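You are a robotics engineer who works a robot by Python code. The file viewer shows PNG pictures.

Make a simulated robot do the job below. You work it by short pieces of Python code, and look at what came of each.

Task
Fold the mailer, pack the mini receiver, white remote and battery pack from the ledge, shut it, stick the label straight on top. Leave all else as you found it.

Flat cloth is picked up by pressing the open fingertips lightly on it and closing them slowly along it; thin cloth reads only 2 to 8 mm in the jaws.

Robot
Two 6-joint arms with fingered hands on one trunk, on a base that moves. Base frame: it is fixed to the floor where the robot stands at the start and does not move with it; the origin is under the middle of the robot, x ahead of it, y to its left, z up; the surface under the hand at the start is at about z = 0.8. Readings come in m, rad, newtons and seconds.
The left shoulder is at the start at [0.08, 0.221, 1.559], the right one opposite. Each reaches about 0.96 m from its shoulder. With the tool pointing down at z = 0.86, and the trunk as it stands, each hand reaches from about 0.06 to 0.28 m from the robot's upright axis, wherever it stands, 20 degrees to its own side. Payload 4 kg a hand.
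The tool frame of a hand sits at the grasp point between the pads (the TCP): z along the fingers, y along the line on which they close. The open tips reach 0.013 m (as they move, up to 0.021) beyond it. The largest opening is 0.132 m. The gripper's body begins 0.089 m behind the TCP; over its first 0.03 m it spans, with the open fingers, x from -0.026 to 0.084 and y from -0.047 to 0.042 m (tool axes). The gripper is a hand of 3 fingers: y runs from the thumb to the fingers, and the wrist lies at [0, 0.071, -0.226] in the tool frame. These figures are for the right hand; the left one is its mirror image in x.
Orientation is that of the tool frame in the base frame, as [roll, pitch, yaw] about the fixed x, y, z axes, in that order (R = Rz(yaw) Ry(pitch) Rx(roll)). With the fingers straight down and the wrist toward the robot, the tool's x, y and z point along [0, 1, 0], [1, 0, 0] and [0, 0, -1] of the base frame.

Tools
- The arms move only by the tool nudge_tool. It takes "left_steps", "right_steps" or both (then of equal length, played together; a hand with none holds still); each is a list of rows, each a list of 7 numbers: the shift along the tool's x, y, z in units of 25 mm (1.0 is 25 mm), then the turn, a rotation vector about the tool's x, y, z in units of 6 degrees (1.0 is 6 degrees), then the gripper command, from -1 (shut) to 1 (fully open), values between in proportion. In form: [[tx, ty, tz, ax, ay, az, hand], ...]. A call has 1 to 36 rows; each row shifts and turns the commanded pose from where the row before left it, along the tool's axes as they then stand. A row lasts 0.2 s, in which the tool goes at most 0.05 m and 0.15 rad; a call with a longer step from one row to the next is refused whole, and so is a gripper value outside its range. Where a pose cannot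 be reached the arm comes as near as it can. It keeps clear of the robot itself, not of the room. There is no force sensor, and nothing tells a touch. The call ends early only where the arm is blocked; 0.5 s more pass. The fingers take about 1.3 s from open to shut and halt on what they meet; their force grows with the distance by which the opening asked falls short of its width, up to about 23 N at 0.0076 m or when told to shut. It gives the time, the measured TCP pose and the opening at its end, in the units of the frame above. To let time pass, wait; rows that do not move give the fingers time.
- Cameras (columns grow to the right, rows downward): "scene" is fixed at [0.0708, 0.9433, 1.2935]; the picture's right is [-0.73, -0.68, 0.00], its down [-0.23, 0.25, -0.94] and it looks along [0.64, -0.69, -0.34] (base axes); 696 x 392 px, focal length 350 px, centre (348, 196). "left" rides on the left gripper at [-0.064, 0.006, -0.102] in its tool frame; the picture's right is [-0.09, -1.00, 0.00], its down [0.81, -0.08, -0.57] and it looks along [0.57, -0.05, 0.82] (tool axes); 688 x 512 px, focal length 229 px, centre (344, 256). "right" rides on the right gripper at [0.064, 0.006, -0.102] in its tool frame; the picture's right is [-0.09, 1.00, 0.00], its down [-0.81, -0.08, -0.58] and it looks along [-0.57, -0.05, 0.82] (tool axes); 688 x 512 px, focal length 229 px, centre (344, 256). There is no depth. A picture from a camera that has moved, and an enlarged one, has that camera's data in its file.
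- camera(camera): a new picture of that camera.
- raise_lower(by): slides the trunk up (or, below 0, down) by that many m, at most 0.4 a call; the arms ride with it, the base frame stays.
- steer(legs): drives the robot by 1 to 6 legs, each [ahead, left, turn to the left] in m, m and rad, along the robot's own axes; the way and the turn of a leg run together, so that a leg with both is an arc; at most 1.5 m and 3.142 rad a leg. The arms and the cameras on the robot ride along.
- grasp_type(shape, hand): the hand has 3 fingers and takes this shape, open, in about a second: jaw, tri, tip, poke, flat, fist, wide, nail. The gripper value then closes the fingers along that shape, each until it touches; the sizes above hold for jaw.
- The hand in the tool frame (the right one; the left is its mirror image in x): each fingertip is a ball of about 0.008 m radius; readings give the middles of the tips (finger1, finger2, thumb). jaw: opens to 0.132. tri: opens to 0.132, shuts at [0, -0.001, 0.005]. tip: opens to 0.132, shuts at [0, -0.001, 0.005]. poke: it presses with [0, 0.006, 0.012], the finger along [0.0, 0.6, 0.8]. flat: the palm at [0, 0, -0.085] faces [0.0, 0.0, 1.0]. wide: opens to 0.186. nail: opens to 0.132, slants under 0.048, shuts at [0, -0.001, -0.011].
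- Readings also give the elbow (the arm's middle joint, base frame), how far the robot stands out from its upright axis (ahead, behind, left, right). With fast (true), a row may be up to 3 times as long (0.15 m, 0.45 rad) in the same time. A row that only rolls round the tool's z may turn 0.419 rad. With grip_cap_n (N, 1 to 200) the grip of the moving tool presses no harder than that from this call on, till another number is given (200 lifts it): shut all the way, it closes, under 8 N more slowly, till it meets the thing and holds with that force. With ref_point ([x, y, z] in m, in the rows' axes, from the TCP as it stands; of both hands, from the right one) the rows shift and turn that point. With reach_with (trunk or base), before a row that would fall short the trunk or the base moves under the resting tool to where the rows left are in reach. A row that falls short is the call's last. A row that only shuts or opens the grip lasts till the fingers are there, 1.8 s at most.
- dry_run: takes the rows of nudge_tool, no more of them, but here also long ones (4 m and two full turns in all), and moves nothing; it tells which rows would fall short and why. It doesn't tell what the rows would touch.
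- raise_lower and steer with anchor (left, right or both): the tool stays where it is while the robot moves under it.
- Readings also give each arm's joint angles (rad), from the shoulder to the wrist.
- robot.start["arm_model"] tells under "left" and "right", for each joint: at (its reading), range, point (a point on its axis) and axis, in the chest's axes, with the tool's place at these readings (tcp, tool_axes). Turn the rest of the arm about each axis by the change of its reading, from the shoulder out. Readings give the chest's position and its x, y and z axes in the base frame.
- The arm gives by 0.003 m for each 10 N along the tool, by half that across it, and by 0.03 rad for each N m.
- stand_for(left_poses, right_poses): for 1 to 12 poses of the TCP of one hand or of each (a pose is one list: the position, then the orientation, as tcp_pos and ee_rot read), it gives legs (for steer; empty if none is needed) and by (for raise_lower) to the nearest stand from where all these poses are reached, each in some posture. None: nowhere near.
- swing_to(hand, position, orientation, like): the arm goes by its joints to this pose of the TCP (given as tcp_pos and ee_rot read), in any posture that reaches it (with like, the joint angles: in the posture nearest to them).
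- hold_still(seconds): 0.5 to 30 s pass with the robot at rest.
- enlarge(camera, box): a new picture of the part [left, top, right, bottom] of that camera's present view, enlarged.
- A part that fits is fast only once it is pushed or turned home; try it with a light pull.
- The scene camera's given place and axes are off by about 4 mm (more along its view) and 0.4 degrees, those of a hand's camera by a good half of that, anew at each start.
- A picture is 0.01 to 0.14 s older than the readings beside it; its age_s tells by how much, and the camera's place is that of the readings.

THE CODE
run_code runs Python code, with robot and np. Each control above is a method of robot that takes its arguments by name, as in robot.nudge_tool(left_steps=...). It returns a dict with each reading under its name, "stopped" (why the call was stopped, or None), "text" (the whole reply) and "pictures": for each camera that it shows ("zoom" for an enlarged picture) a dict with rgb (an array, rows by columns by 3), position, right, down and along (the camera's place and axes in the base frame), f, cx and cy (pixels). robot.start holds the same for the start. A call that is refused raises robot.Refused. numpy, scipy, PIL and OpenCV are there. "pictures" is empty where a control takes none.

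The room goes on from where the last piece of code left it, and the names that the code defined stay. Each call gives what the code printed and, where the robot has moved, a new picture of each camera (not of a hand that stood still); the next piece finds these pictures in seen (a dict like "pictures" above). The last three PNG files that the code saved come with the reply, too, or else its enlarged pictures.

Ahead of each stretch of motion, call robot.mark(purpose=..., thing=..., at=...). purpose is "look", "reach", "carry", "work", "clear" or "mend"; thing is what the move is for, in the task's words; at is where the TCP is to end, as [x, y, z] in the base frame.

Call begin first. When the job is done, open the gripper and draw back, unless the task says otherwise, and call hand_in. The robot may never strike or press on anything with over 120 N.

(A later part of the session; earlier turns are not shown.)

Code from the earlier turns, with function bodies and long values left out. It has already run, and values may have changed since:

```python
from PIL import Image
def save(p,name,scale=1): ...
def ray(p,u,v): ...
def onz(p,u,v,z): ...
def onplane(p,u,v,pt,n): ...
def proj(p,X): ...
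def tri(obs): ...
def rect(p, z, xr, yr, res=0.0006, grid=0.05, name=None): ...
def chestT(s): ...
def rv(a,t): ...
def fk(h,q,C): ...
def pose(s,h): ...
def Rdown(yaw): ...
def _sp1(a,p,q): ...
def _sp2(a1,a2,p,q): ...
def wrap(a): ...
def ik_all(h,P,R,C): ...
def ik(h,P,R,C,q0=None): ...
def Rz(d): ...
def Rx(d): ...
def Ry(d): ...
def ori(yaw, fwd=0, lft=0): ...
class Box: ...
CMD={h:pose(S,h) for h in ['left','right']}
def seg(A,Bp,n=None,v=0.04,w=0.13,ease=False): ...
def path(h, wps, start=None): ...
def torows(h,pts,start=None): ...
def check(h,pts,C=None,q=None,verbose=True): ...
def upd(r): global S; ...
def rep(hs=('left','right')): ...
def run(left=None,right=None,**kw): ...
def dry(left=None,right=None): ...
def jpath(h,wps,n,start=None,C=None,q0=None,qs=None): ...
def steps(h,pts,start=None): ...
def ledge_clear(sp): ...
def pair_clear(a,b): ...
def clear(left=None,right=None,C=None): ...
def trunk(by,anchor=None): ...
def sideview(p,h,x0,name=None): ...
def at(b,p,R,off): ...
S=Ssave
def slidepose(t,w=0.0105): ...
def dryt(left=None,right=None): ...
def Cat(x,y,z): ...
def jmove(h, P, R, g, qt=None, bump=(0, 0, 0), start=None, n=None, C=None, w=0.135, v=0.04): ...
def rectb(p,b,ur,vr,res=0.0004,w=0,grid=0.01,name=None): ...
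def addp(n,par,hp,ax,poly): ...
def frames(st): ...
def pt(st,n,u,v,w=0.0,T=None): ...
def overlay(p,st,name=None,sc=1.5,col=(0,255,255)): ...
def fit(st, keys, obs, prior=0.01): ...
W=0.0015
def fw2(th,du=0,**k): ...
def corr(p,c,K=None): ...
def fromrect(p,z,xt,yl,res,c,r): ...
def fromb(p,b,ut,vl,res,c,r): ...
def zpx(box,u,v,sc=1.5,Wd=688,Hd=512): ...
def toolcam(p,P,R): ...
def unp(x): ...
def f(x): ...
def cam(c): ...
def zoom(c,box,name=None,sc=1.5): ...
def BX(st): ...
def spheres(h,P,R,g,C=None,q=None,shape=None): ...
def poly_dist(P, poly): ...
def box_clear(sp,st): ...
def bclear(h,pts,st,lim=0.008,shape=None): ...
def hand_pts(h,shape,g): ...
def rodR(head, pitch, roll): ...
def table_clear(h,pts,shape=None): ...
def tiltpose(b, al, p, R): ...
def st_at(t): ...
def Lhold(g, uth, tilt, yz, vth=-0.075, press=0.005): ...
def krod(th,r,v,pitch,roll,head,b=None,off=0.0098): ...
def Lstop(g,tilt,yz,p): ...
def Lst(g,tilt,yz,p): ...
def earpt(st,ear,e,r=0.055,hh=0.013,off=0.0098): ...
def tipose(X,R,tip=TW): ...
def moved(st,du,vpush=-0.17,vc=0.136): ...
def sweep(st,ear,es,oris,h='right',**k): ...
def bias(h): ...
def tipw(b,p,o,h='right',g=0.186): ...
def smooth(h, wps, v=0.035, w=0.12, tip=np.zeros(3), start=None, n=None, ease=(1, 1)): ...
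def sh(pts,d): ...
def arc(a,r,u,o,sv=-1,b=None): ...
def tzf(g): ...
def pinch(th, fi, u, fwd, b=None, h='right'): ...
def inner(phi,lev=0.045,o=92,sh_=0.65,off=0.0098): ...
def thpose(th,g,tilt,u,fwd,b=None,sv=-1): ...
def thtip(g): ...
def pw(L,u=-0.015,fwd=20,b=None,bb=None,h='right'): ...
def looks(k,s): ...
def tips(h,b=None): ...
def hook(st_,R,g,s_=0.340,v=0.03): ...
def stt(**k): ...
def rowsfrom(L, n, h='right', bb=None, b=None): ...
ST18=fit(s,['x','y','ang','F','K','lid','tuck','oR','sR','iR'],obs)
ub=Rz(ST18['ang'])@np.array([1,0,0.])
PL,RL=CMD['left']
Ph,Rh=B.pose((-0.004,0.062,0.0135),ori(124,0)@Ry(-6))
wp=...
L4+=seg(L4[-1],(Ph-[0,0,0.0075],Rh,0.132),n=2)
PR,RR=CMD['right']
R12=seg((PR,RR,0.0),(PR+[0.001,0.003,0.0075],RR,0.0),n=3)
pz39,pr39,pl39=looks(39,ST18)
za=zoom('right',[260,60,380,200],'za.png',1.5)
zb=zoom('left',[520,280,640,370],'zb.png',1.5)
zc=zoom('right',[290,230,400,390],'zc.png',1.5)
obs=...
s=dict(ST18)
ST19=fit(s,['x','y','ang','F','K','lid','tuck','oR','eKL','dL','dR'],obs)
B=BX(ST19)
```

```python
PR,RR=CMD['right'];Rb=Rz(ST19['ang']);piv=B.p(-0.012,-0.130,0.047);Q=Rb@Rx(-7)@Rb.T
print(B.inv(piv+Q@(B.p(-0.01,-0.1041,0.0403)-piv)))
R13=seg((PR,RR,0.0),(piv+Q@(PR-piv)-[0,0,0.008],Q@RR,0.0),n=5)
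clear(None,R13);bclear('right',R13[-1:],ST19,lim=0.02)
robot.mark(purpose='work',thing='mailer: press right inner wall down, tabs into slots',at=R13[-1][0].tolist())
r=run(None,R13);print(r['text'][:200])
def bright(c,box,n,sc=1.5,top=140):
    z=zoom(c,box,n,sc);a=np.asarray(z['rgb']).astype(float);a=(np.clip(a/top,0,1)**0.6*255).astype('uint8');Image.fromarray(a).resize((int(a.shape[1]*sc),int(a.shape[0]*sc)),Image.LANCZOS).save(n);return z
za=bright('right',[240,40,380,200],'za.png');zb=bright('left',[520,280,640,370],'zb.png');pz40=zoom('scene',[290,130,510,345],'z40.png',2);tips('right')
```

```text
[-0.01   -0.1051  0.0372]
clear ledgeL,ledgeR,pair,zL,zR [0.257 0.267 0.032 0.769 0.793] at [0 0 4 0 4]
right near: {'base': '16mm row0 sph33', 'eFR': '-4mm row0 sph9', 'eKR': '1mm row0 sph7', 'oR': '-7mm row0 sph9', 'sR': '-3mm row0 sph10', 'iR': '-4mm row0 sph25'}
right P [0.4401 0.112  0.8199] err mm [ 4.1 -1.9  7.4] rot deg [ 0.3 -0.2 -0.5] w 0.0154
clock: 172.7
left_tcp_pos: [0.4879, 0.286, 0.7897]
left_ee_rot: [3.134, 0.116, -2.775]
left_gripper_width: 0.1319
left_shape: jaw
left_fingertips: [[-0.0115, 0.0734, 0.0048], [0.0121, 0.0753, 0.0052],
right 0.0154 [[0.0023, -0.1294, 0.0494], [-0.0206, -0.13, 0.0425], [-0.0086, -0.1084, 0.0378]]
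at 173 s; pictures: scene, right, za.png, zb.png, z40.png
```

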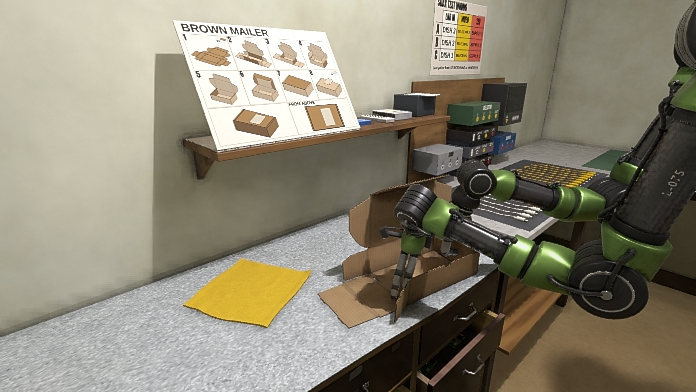

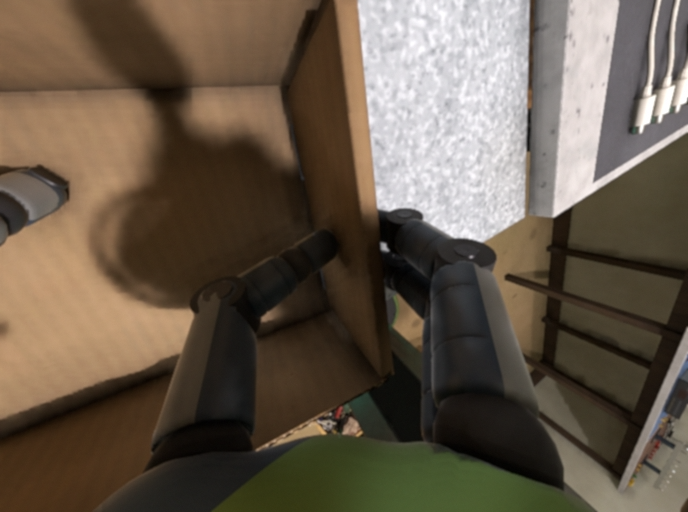

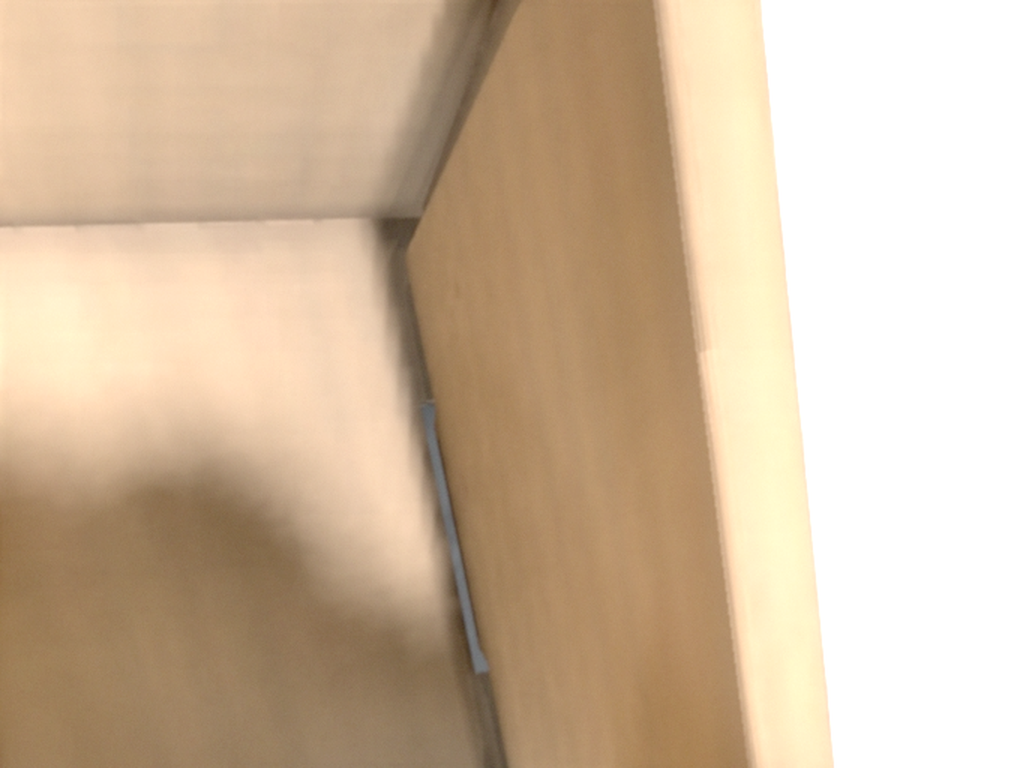

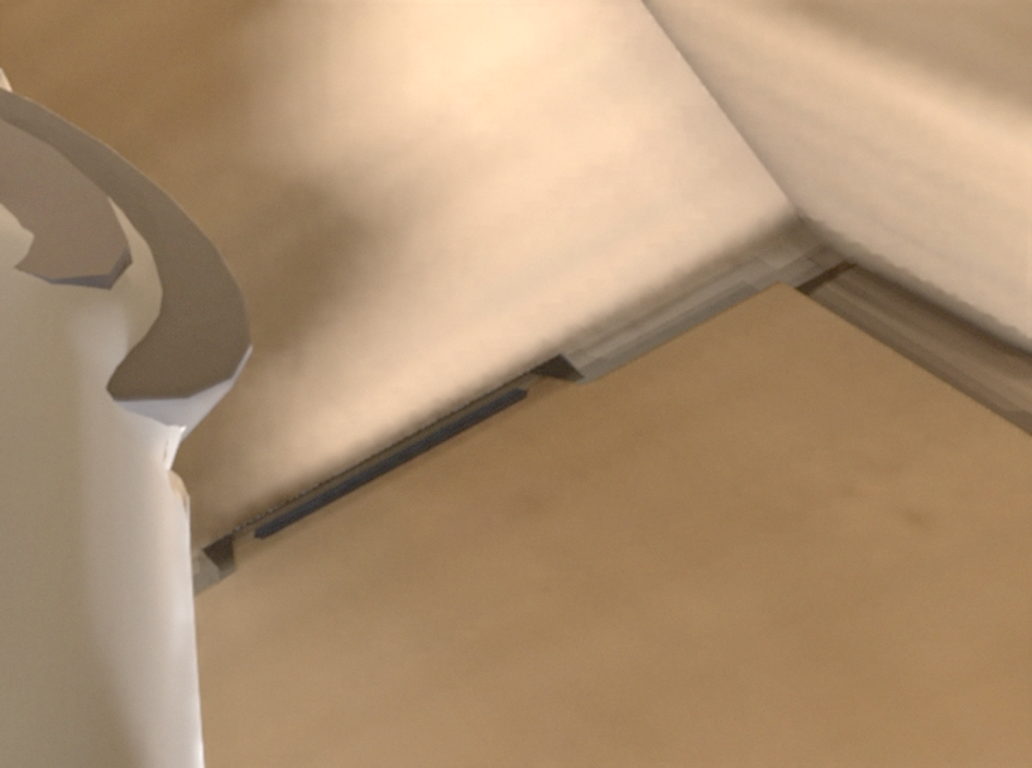

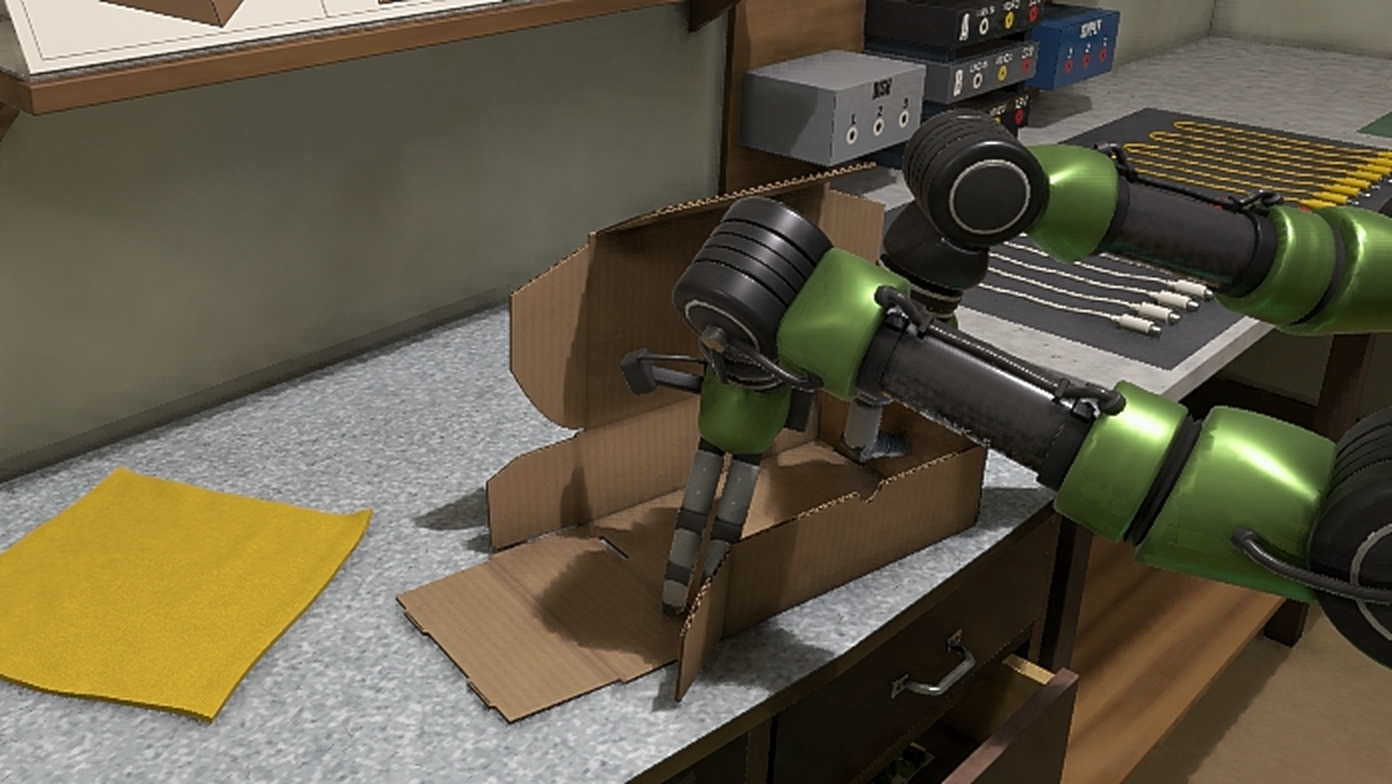

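```python
def stt(base=None,**k): s=dict(base or ST19);s.update(k);return s
Rb=Rz(ST19['ang']);g=0.07;tp=np.array([0,-0.0435,0.0045])
for yaw,fw in [(150,25),(150,35),(140,35),(160,35),(150,45)]:
    Rk=Rb@ori(yaw,fw);o=[]
    for s in (stt(),stt(K=90,lid=18,tuck=68)):
        P=pt(s,'tuck',0.330,0.06,-0.0098)-Rk@tp;q,m=ik('left',P,Rk,chestT(S));sp=spheres('left',P,Rk,g,q=q)
        o.append((round(float(m),2),{n:(round(d*1000),k) for n,(d,k) in box_clear(np.r_[sp[:25],sp[27:33]],s).items() if d<0.02},round(pair_clear(sp,spheres('right',*CMD['right'],0.01))*1000),B.inv(P+Rk@tp).round(3).tolist()))
    print(yaw,fw,o)
bclear('right',[(*pose(S,'right'),0.01)],stt(K=90,lid=18,tuck=68),lim=0.03)
```

```text
150 25 [(0.37, {'tuck': (15, 25)}, 93, [0.062, 0.06, 0.244]), (0.24, {'tuck': (17, 25)}, 82, [-0.001, 0.06, 0.225])]
150 35 [(0.35, {'tuck': (13, 25)}, 81, [0.062, 0.06, 0.244]), (0.24, {'tuck': (17, 25)}, 79, [-0.001, 0.06, 0.225])]
140 35 [(0.39, {'tuck': (12, 25)}, 91, [0.062, 0.06, 0.244]), (0.27, {'tuck': (16, 25)}, 76, [-0.001, 0.06, 0.225])]
160 35 [(0.32, {'tuck': (14, 25)}, 73, [0.062, 0.06, 0.244]), (0.21, {'tuck': (17, 25)}, 74, [-0.001, 0.06, 0.225])]
150 45 [(0.37, {'tuck': (11, 25)}, 73, [0.062, 0.06, 0.244]), (0.28, {'tuck': (16, 25)}, 76, [-0.001, 0.06, 0.225])]
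right near: {'base': '21mm row0 sph33', 'lid': '-5mm row0 sph4', 'tuck': '-23mm row0 sph1', 'eFR': '2mm row0 sph18', 'eKR': '-0mm row0 sph7', 'dR': '25mm row0 sph4', 'oR': '-2mm row0 sph9', 'sR': '-1mm row0 sph9', 'iR': '-0mm row0 sph25'}
at 173 s; pictures: none, as the robot has not moved
```

```python
obs=[(pz40,2,'oR',(-0.077,-0.123,-W),(978,524)),(pz40,2,'F',(-0.1495,0.1195,0),(729,544)),(pz40,2,'K',(0.1495,0.112,W),(581,429)),(pz40,2,'lid',(0.298,0.109,W),(592,233)),(pz40,2,'lid',(0.298,-0.109,W),(828,183)),(pz40,2,'iL',(0.071,0.274,W),(396,598)),(pz40,2,'iL',(-0.071,0.274,W),(510,721))]
pl40=cam('left');pr40=cam('right');overlay(pl40,ST19,'o1.png',2);overlay(pr40,ST19,'o2.png',2)
ST20=fit(ST19,['x','y','ang','K'],obs,prior=0.3);B=BX(ST20);tips('right')
bR=np.array([0.0015,-0.001,0.002])
Pe,Re,_=pinch((-0.1068,0.022),(-0.1318,0.0245),0.040,47)
R14=seg((*CMD['right'],0.0),(Pe-bR,Re,0.0),n=12,ease=True)
check('right',R14);clear(None,R14);s=stt(ST20,oR=90,sR=70,iR=110,eFR=90,eKR=90);bclear('right',sh([(p,r,0.008) for p,r,g in R14[-1:]],bR),s,lim=0.02);table_clear('right',[(Pe,Re,0.008)]);print(dryt(None,R14))
print([B.inv(x[:3]).round(3).tolist() for x in spheres('right',Pe,Re,0.008)[[0,1,2,3,4,6,25,29,32,7,16,14,23]]])
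```

```text
{'x': 0.4794, 'y': 0.2229, 'ang': -15.4, 'K': 81.2} res mm [0.8 1.7 1.8 2.3 1.9 1.6 1.4]
right 0.0154 [[0.0031, -0.1301, 0.0494], [-0.0198, -0.131, 0.0425], [-0.0079, -0.1092, 0.0378]]
right rows 12 min margin 0.52 at 0 max dq 0.09 q end [-0.73 -0.04  0.    1.71 -0.22 -0.75  2.3 ]
clear ledgeL,ledgeR,pair,zL,zR [0.257 0.272 0.033 0.769 0.782] at [ 0  0  0  0 11]
right near: {'base': '10mm row0 sph16', 'F': '7mm row0 sph6', 'eFR': '7mm row0 sph2', 'eKR': '2mm row0 sph7', 'oR': '-2mm row0 sph7', 'sR': '3mm row0 sph2', 'iR': '0mm row0 sph25'}
right table clear 10mm row0 sph24
every row is in reach
[[-0.129, -0.174, 0.187], [-0.097, -0.141, 0.154], [-0.053, -0.125, 0.11], [-0.053, -0.097, 0.108], [-0.0, -0.112, 0.154], [-0.085, -0.117, 0.094], [0.04, -0.107, 0.022], [0.012, -0.074, 0.045], [-0.031, -0.085, 0.086], [0.049, -0.131, 0.033], [0.032, -0.133, 0.015], [-0.022, -0.14, 0.1], [-0.039, -0.141, 0.083]]
at 173 s; pictures: scene, o1.png, o2.png
```

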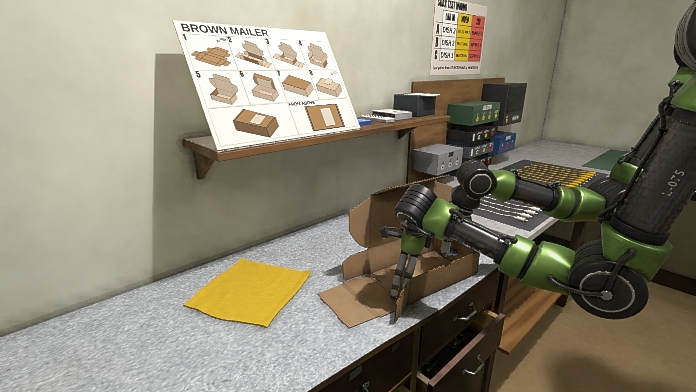

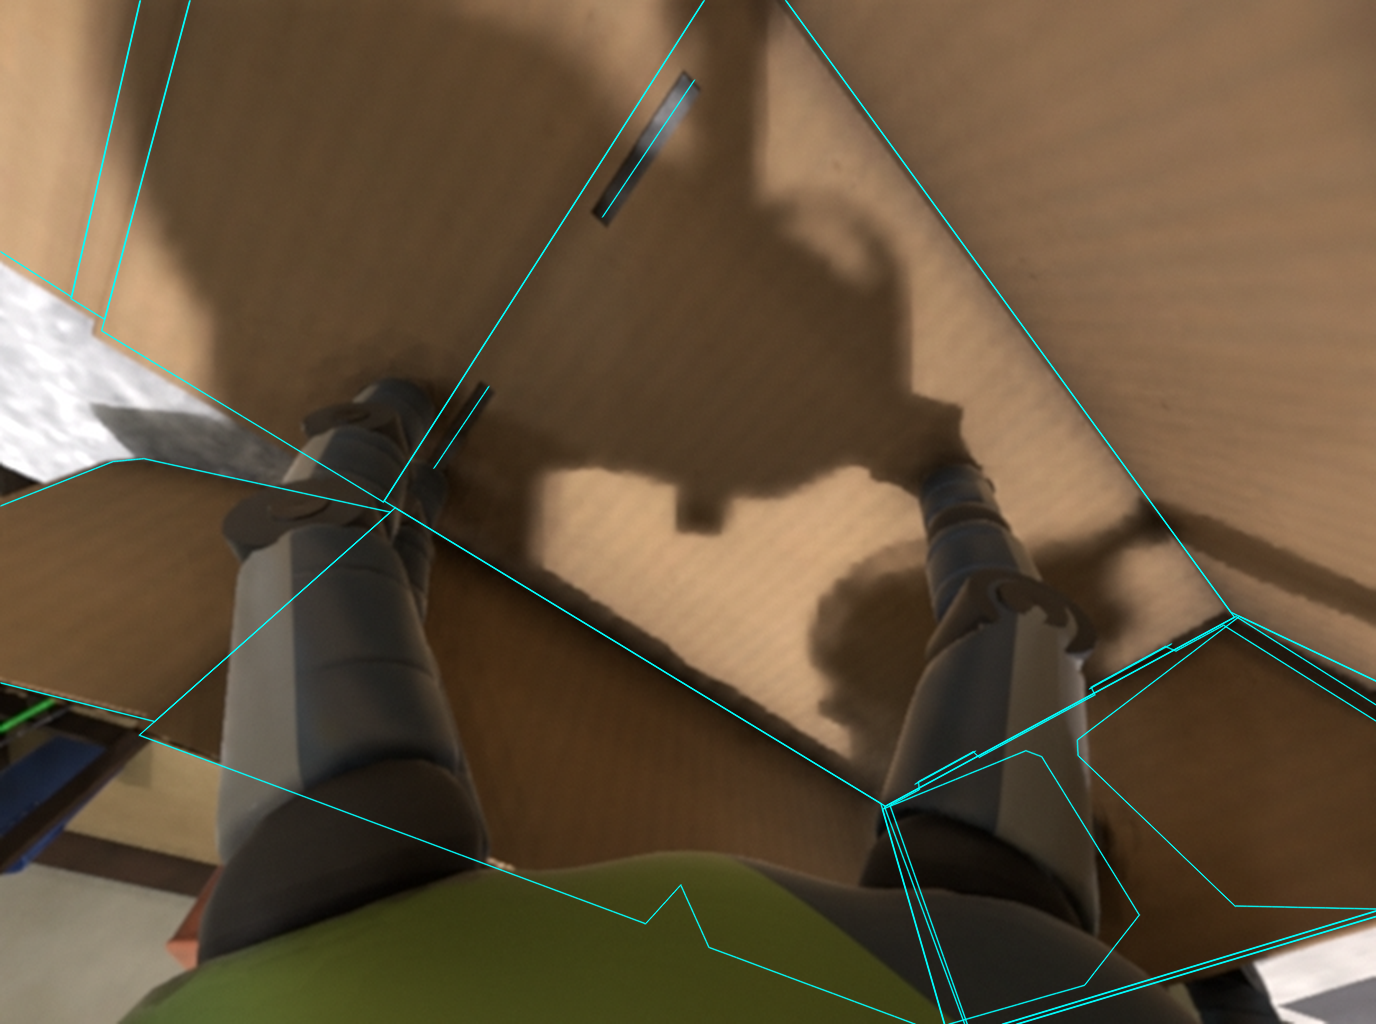

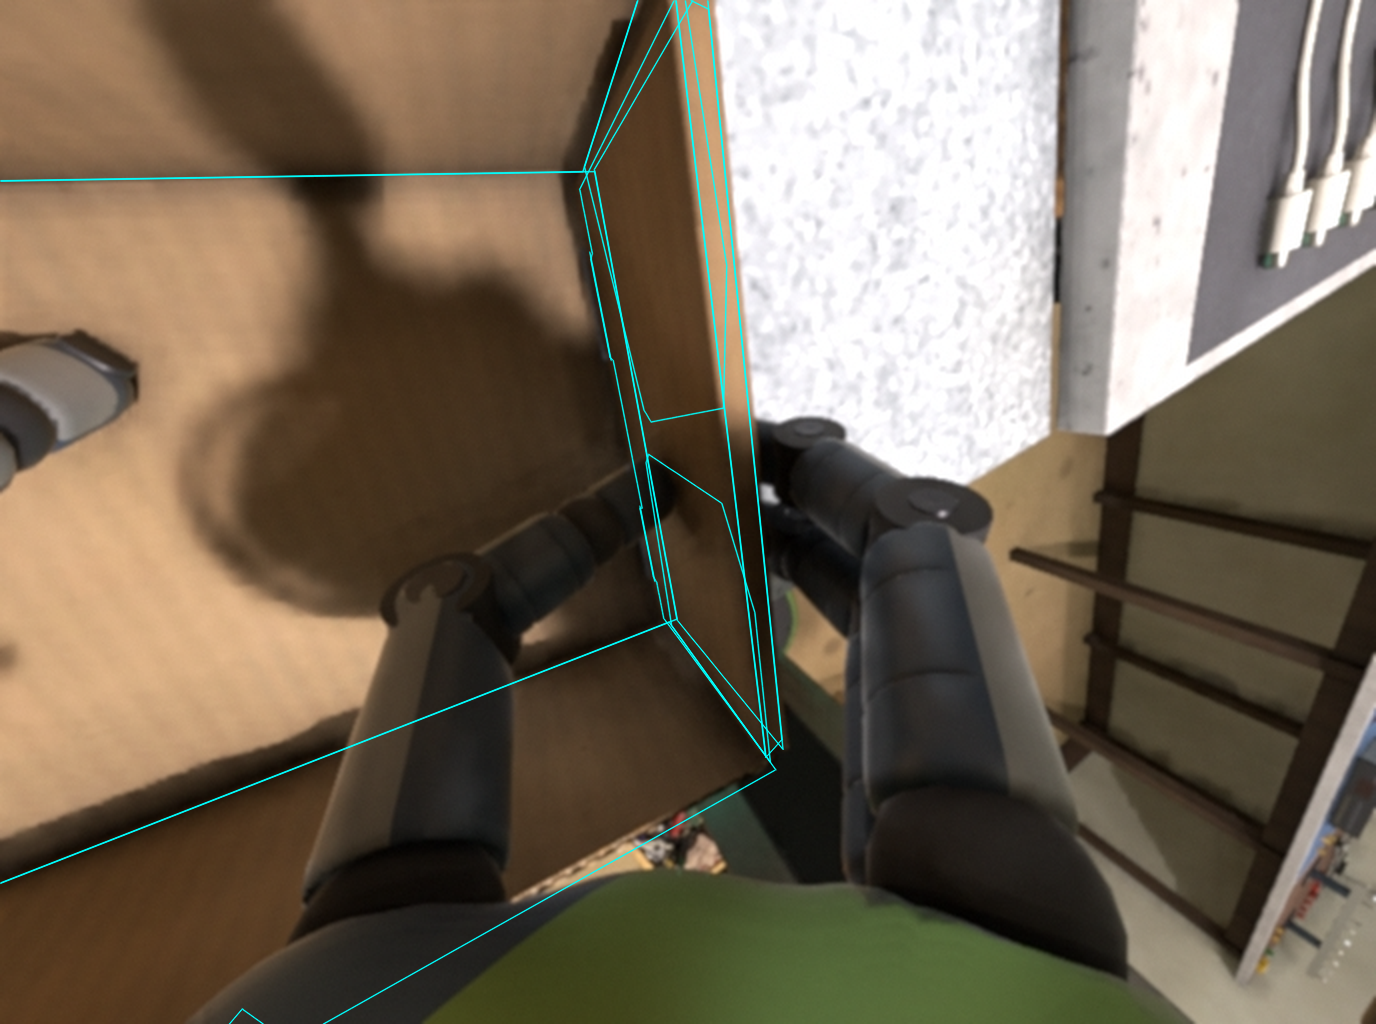

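```python
B=BX(ST19)
Pe,Re,_=pinch((-0.1068,0.0205),(-0.1318,0.023),0.050,45)
R14=seg((*CMD['right'],0.0),(Pe-bR,Re,0.0),n=12,ease=True);R14+=seg(R14[-1],(Pe-bR-[0,0,0.010],Re,0.0),n=3)
check('right',R14)
robot.mark(purpose='work',thing='mailer: press top of right wall down with the palm',at=R14[-1][0].tolist())
r=run(None,R14,grip_cap_n=8)
pr41=cam('right');save(pr41,'r41.png',2);zb=bright('left',[480,280,660,415],'zb.png');pz41=zoom('scene',[290,130,510,345],'z41.png',2);tips('right')
```

```text
right rows 15 min margin 0.52 at 0 max dq 0.09 q end [-0.69 -0.02  0.    1.67 -0.15 -0.74  2.25]
right P [0.4935 0.099  0.7973] err mm [1.5 2.9 7.4] rot deg [ 0.2 -0.1 -0.2] w 0.0138
right 0.0138 [[0.056, -0.1239, 0.0274], [0.0392, -0.1254, 0.01], [0.0481, -0.1011, 0.0165]]
at 176 s; pictures: scene, right, r41.png, zb.png, z41.png
```

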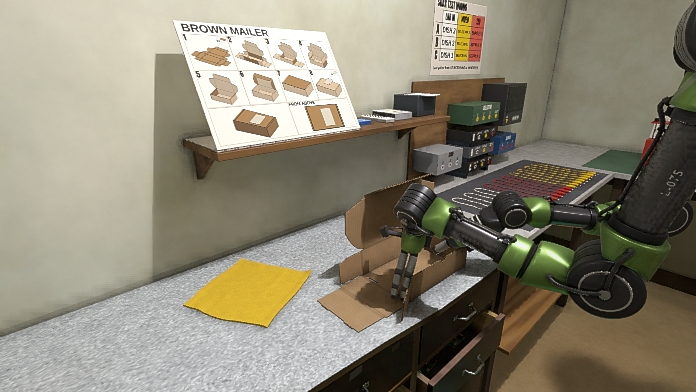

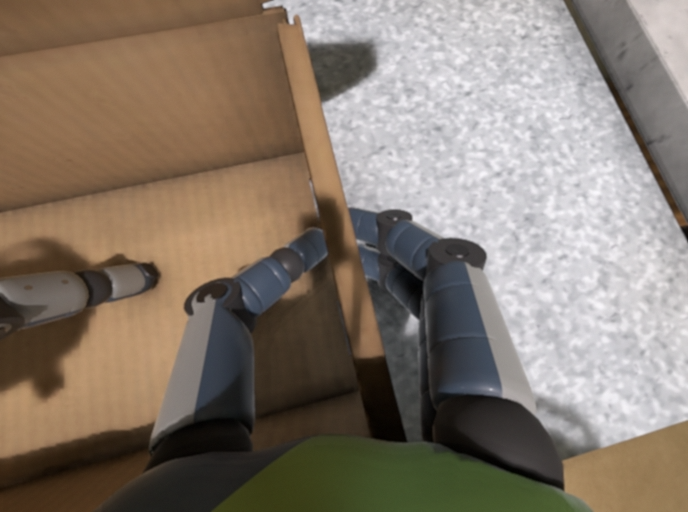

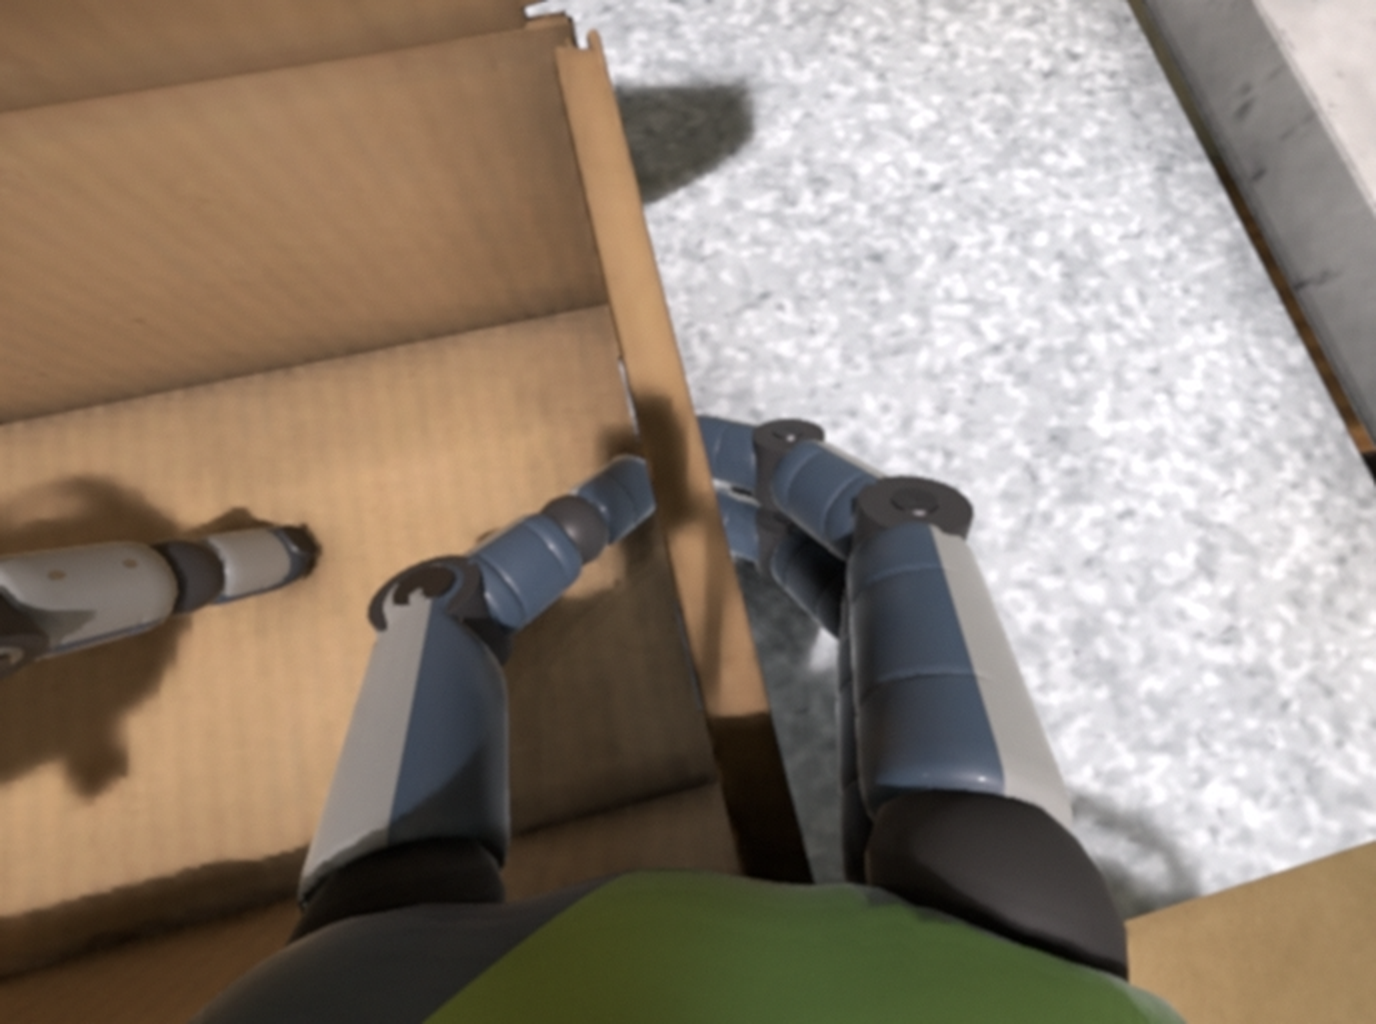

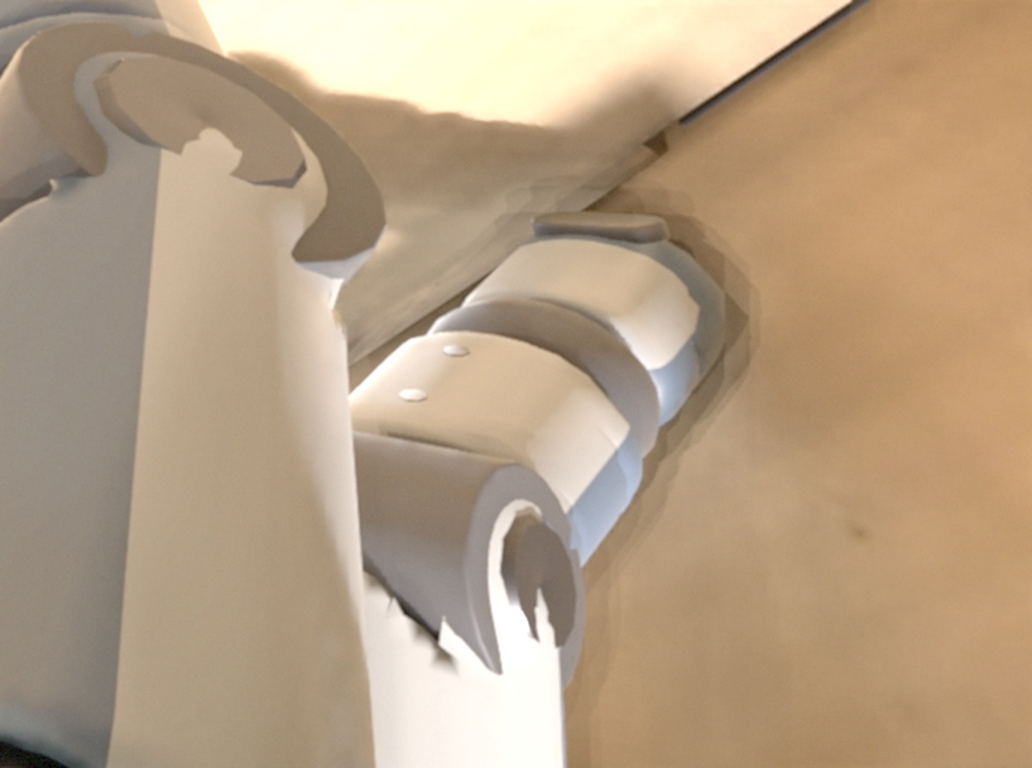

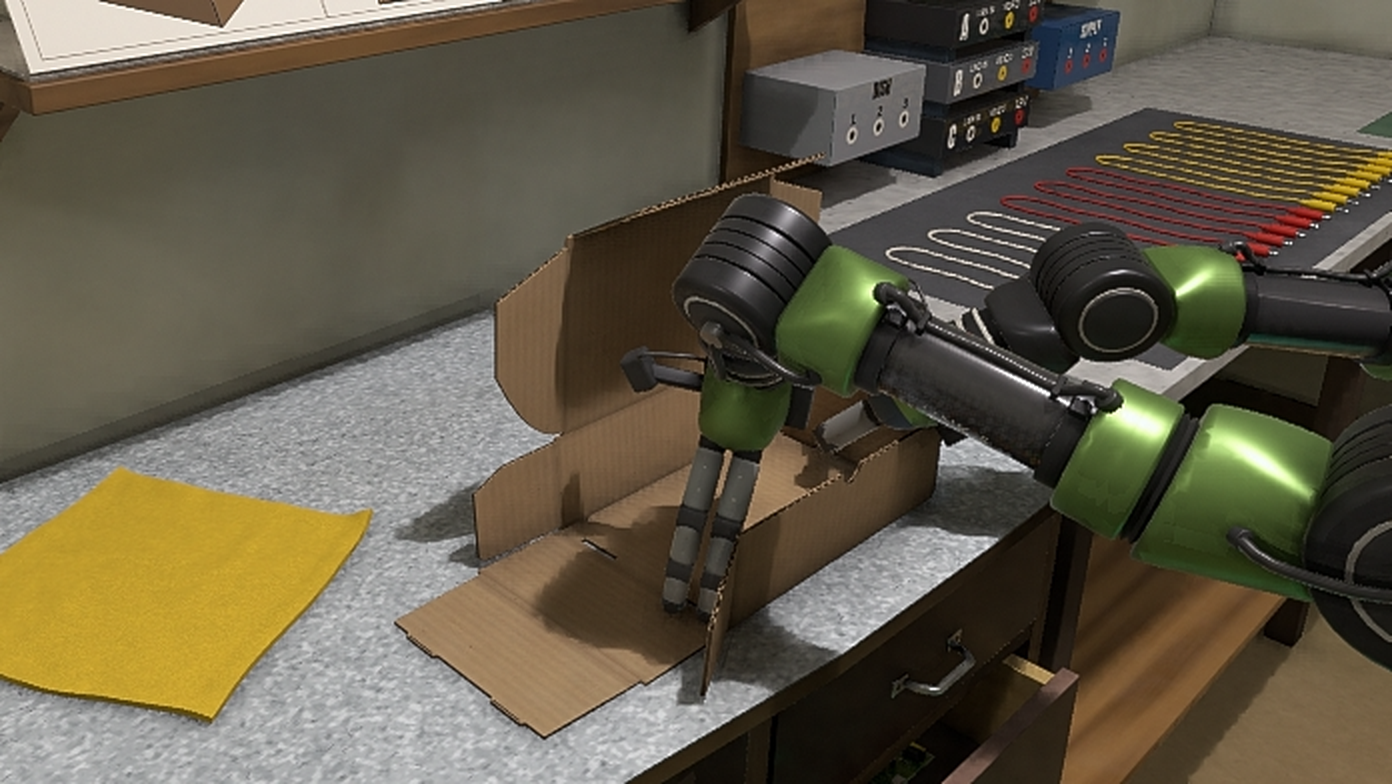

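```python
pl41=cam('left');save(pl41,'l41.png',2)
zb=bright('left',[570,250,688,338],'zb.png',top=190);za=bright('right',[250,0,340,70],'za.png',top=200)
```

```text
at 176 s; pictures: l41.png, zb.png, za.png
```

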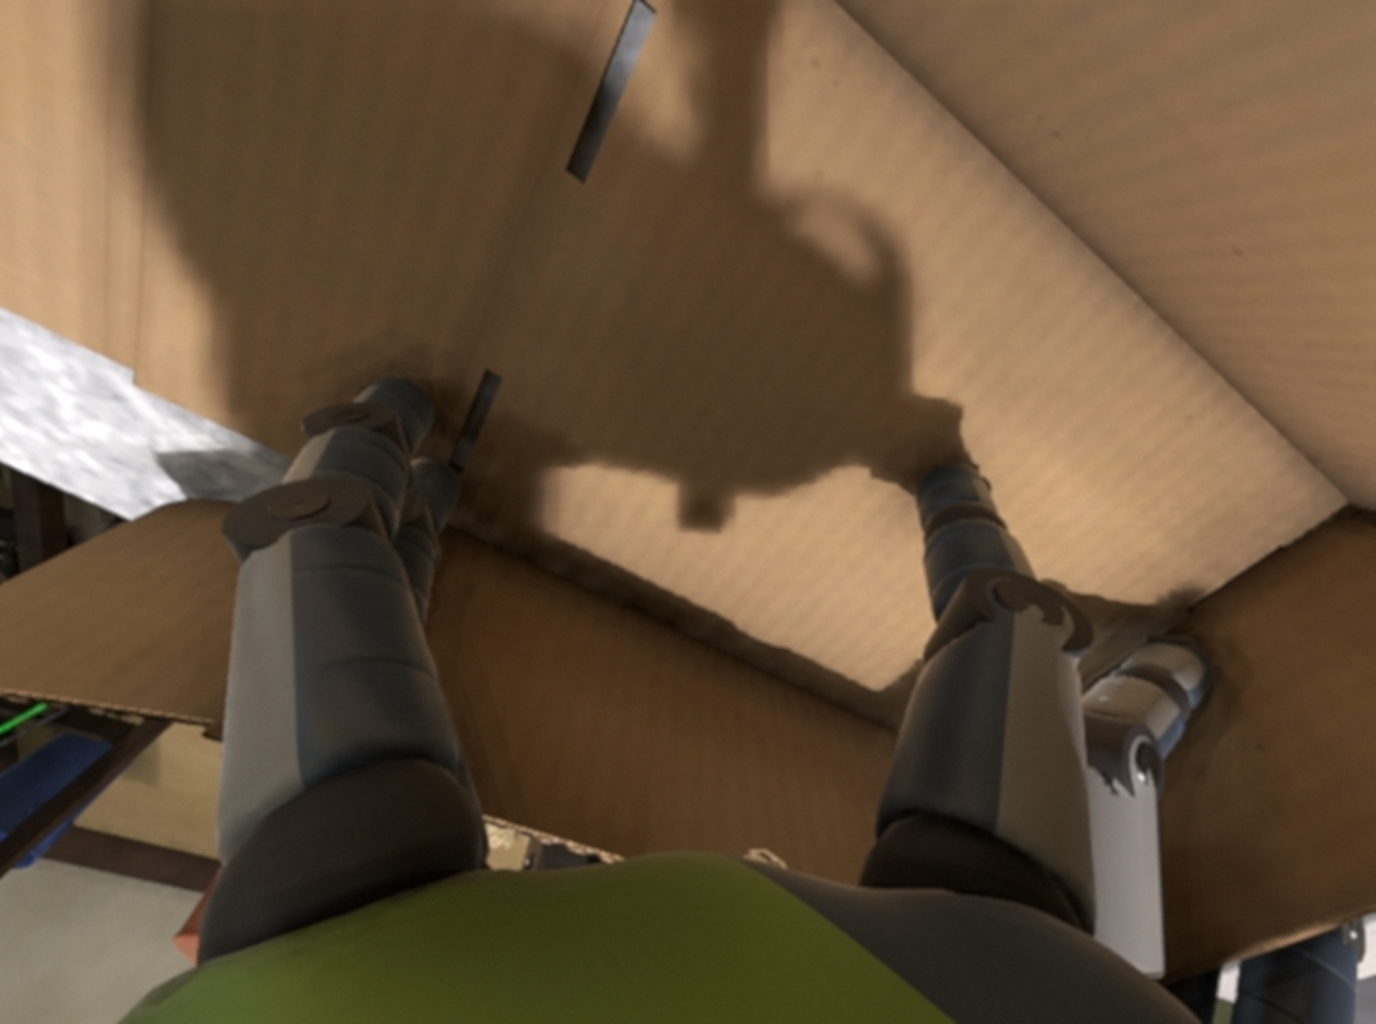

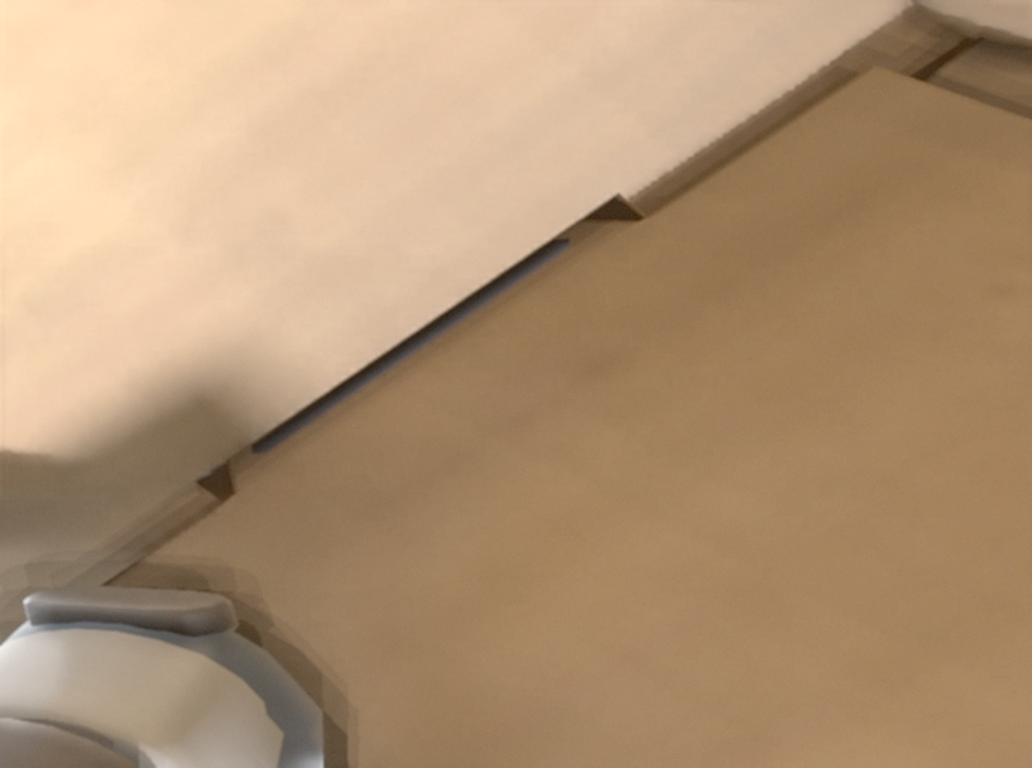

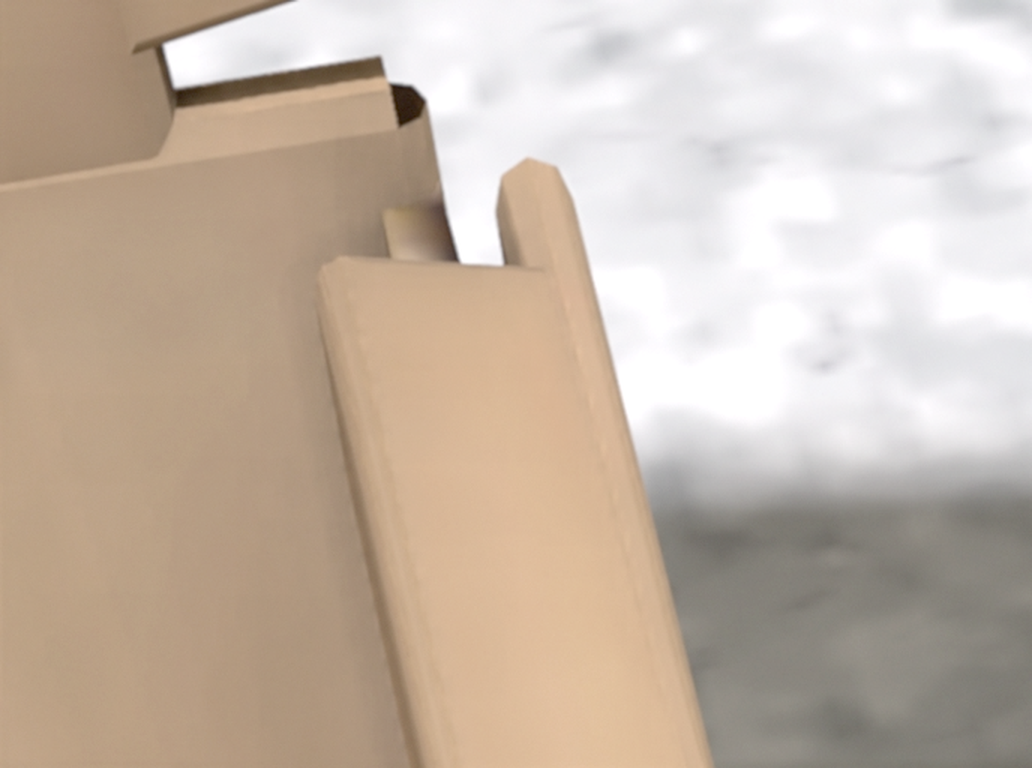

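```python
obs=[(pr41,2,'oR',(0.077,-0.196,0),(594,33)),(pr41,2,'oR',((-0.077,-0.196,-W),(0.077,-0.196,-W)),(800,840)),(pr41,2,'K',(0.1495,-0.1195,0),(570,18)),
(pr41,2,'base',((0.075,0.1,W),(0.075,-0.1,W)),(20,422)),(pr41,2,'base',((0.075,0.1,W),(0.075,-0.1,W)),(600,305)),
(pz41,2,'oR',(-0.077,-0.123,-W),(936,494)),(pl41,2,'F',((-0.1495,-0.1,0),(-0.1495,0.1,0)),(560,840)),
(pz41,2,'K',(0.1495,0.112,W),(559,435)),(pz41,2,'lid',(0.298,0.109,W),(571,238)),(pz41,2,'lid',(0.298,-0.109,W),(772,177)),
(pz41,2,'tuck',((0.365,0.09,0),(0.365,-0.09,0)),(720,187)),(pz41,2,'eKL',(0.1315,0.192,W),(473,491)),(pz41,2,'eFL',(-0.079,0.192,0),(704,697)),
(pl41,2,'base',(0.056,0.1165,W),(646,3)),(pl41,2,'base',(0.025,0.1165,W),(576,176)),(pl41,2,'base',(-0.025,0.1165,W),(493,373)),(pl41,2,'base',(0.056,-0.1145,W),(1281,545)),(pz41,2,'iL',(0.071,0.274,W),(394,623)),(pz41,2,'iL',(-0.071,0.274,W),(545,738))]
ST21=fit(stt(ST19,ang=-5,sR=75,iR=105,eFR=90,eKR=90),['x','y','ang','F','K','lid','tuck','oR','eKL','eFL'],obs);B=BX(ST21);tips('right');tips('left')
print([B.inv(x[:3]).round(3).tolist() for x in spheres('right',*pose(S,'right'),0.008)[[0,1,2,3,4,6,25,29,32,7,16,14,23]]]);bclear('right',[(*pose(S,'right'),0.008)],ST21,lim=0.02)
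overlay(pz41,ST21,'o1.png',2);zz=zoom('scene',[425,225,465,265],'zz.png',1.5)
```

```text
{'x': 0.5039, 'y': 0.2214, 'ang': -5.5, 'F': 88.7, 'K': 81.9, 'lid': 10.3, 'tuck': 58.4, 'oR': 89.7, 'eKL': -5.7, 'eFL': -29.0} res mm [2.1 0.7 1.3 1.2 1.4 2.5 0.8 1.2 1.8 0.8 0.  2.4 0.9 1.  0.9 1.4 0.2 1.5 1.5]
right 0.0138 [[0.01, -0.1331, 0.0274], [-0.0067, -0.1318, 0.01], [0.0061, -0.1093, 0.0165]]
left 0.1307 [[-0.044, 0.1314, 0.0111], [-0.0646, 0.1194, 0.0073], [0.0112, -0.0068, 0.009]]
[[-0.166, -0.151, 0.186], [-0.13, -0.123, 0.152], [-0.085, -0.114, 0.107], [-0.08, -0.087, 0.105], [-0.03, -0.111, 0.149], [-0.116, -0.101, 0.092], [0.007, -0.111, 0.016], [-0.015, -0.075, 0.04], [-0.057, -0.078, 0.082], [0.011, -0.137, 0.026], [-0.006, -0.135, 0.01], [-0.058, -0.134, 0.096], [-0.075, -0.133, 0.079]]
right near: {'base': '7mm row0 sph33', 'F': '-1mm row0 sph3', 'eFR': '2mm row0 sph23', 'eKR': '-1mm row0 sph25', 'oR': '-2mm row0 sph23', 'sR': '-2mm row0 sph23', 'iR': '-5mm row0 sph25'}
at 176 s; pictures: o1.png, zz.png
```

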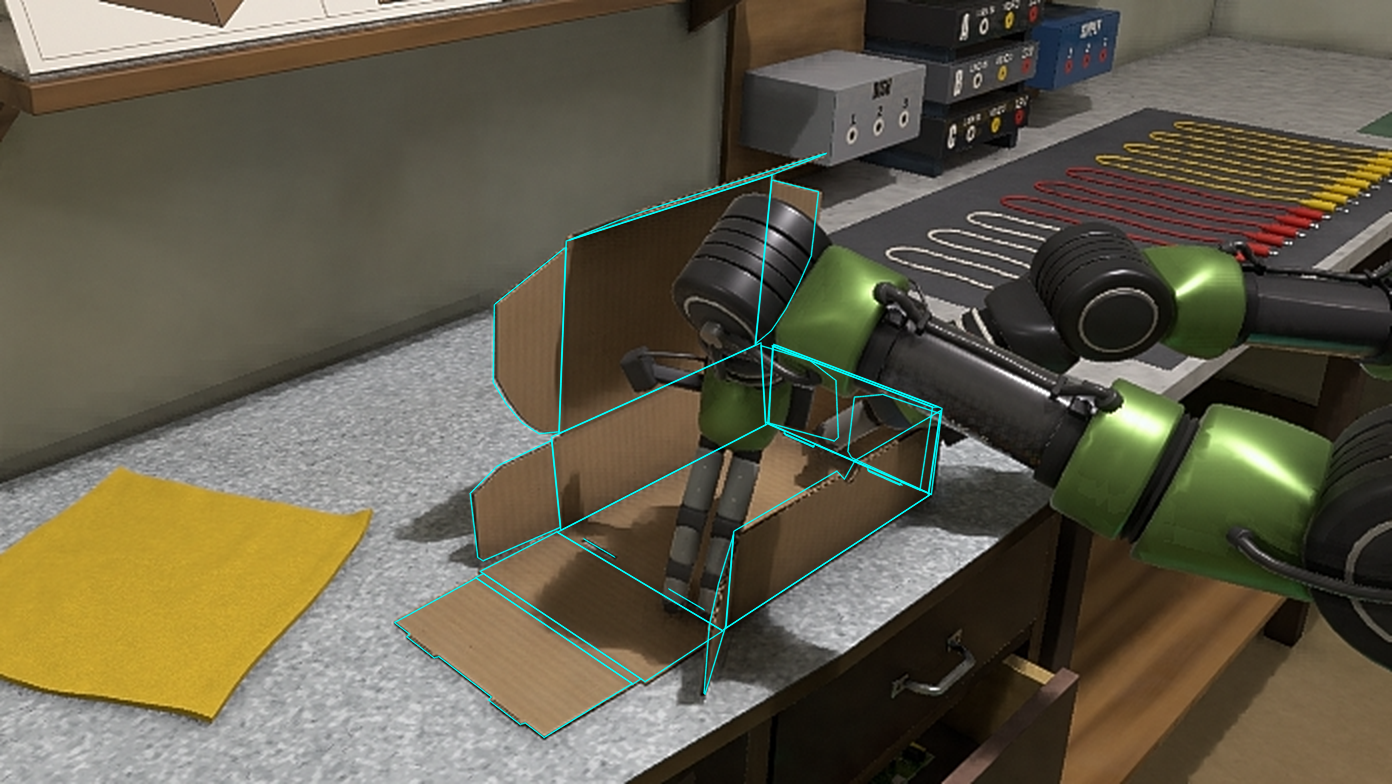

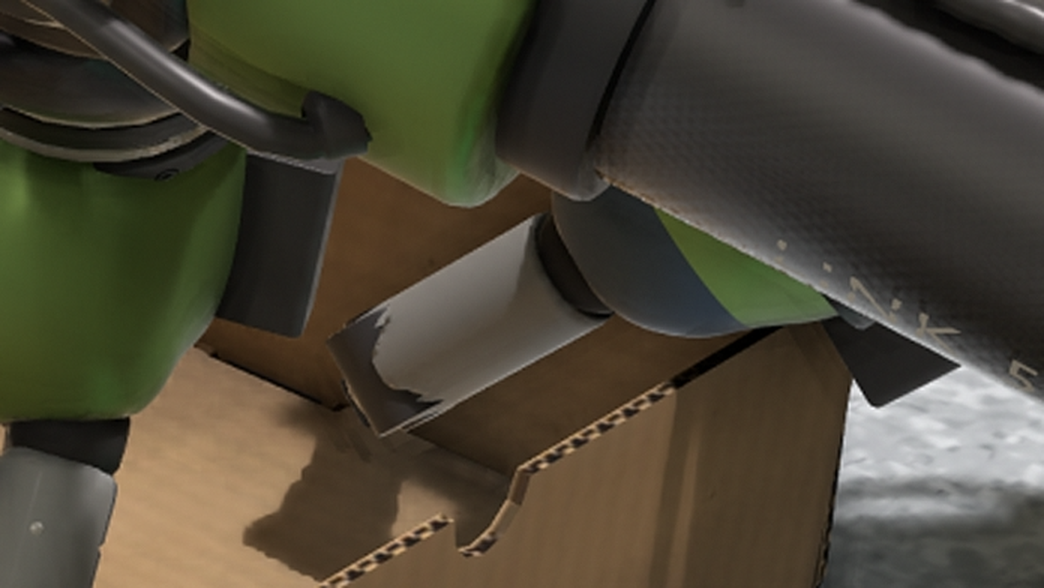

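```python
bR=np.array([0.001,-0.0005,0.002])
PR,RR=CMD['right']
Pe,Re,_=pinch((-0.1075,0.0225),(-0.1325,0.0235),0.048,45)
R15=seg((PR,RR,0.017),(PR+[0,0.002,0.011],RR,0.017),n=3)
R15+=seg(R15[-1],(Pe-bR+[0,0,0.002],Re,0.017),n=4)
R15+=seg((*R15[-1][:2],0.0),(Pe-bR-[0,0,0.003],Re,0.0),n=2)
R15+=seg(R15[-1],(Pe-bR-[0,0,0.018],Re,0.0),n=4)
check('right',R15);clear(None,R15)
r=run(None,R15,grip_cap_n=8)
pr42=cam('right');zb=bright('left',[540,230,688,341],'zb.png',top=190);za=bright('right',[250,30,400,142],'za.png',top=200);pz42=zoom('scene',[290,130,510,345],'z42.png',2);tips('right')
```

```text
right rows 13 min margin 0.75 at 0 max dq 0.12 q end [-0.55  0.03  0.    1.59  0.28 -0.68  1.77]
clear ledgeL,ledgeR,pair,zL,zR [0.257 0.254 0.052 0.769 0.763] at [ 0  6  4  0 12]
right P [0.5386 0.0985 0.796 ] err mm [ 2.7  0.3 12.8] rot deg [ 0.6  0.9 -0.4] w 0.0111
right 0.0111 [[0.0577, -0.1301, 0.024], [0.0409, -0.1297, 0.0081], [0.0478, -0.1068, 0.0173]]
at 180 s; pictures: scene, right, zb.png, za.png, z42.png
```

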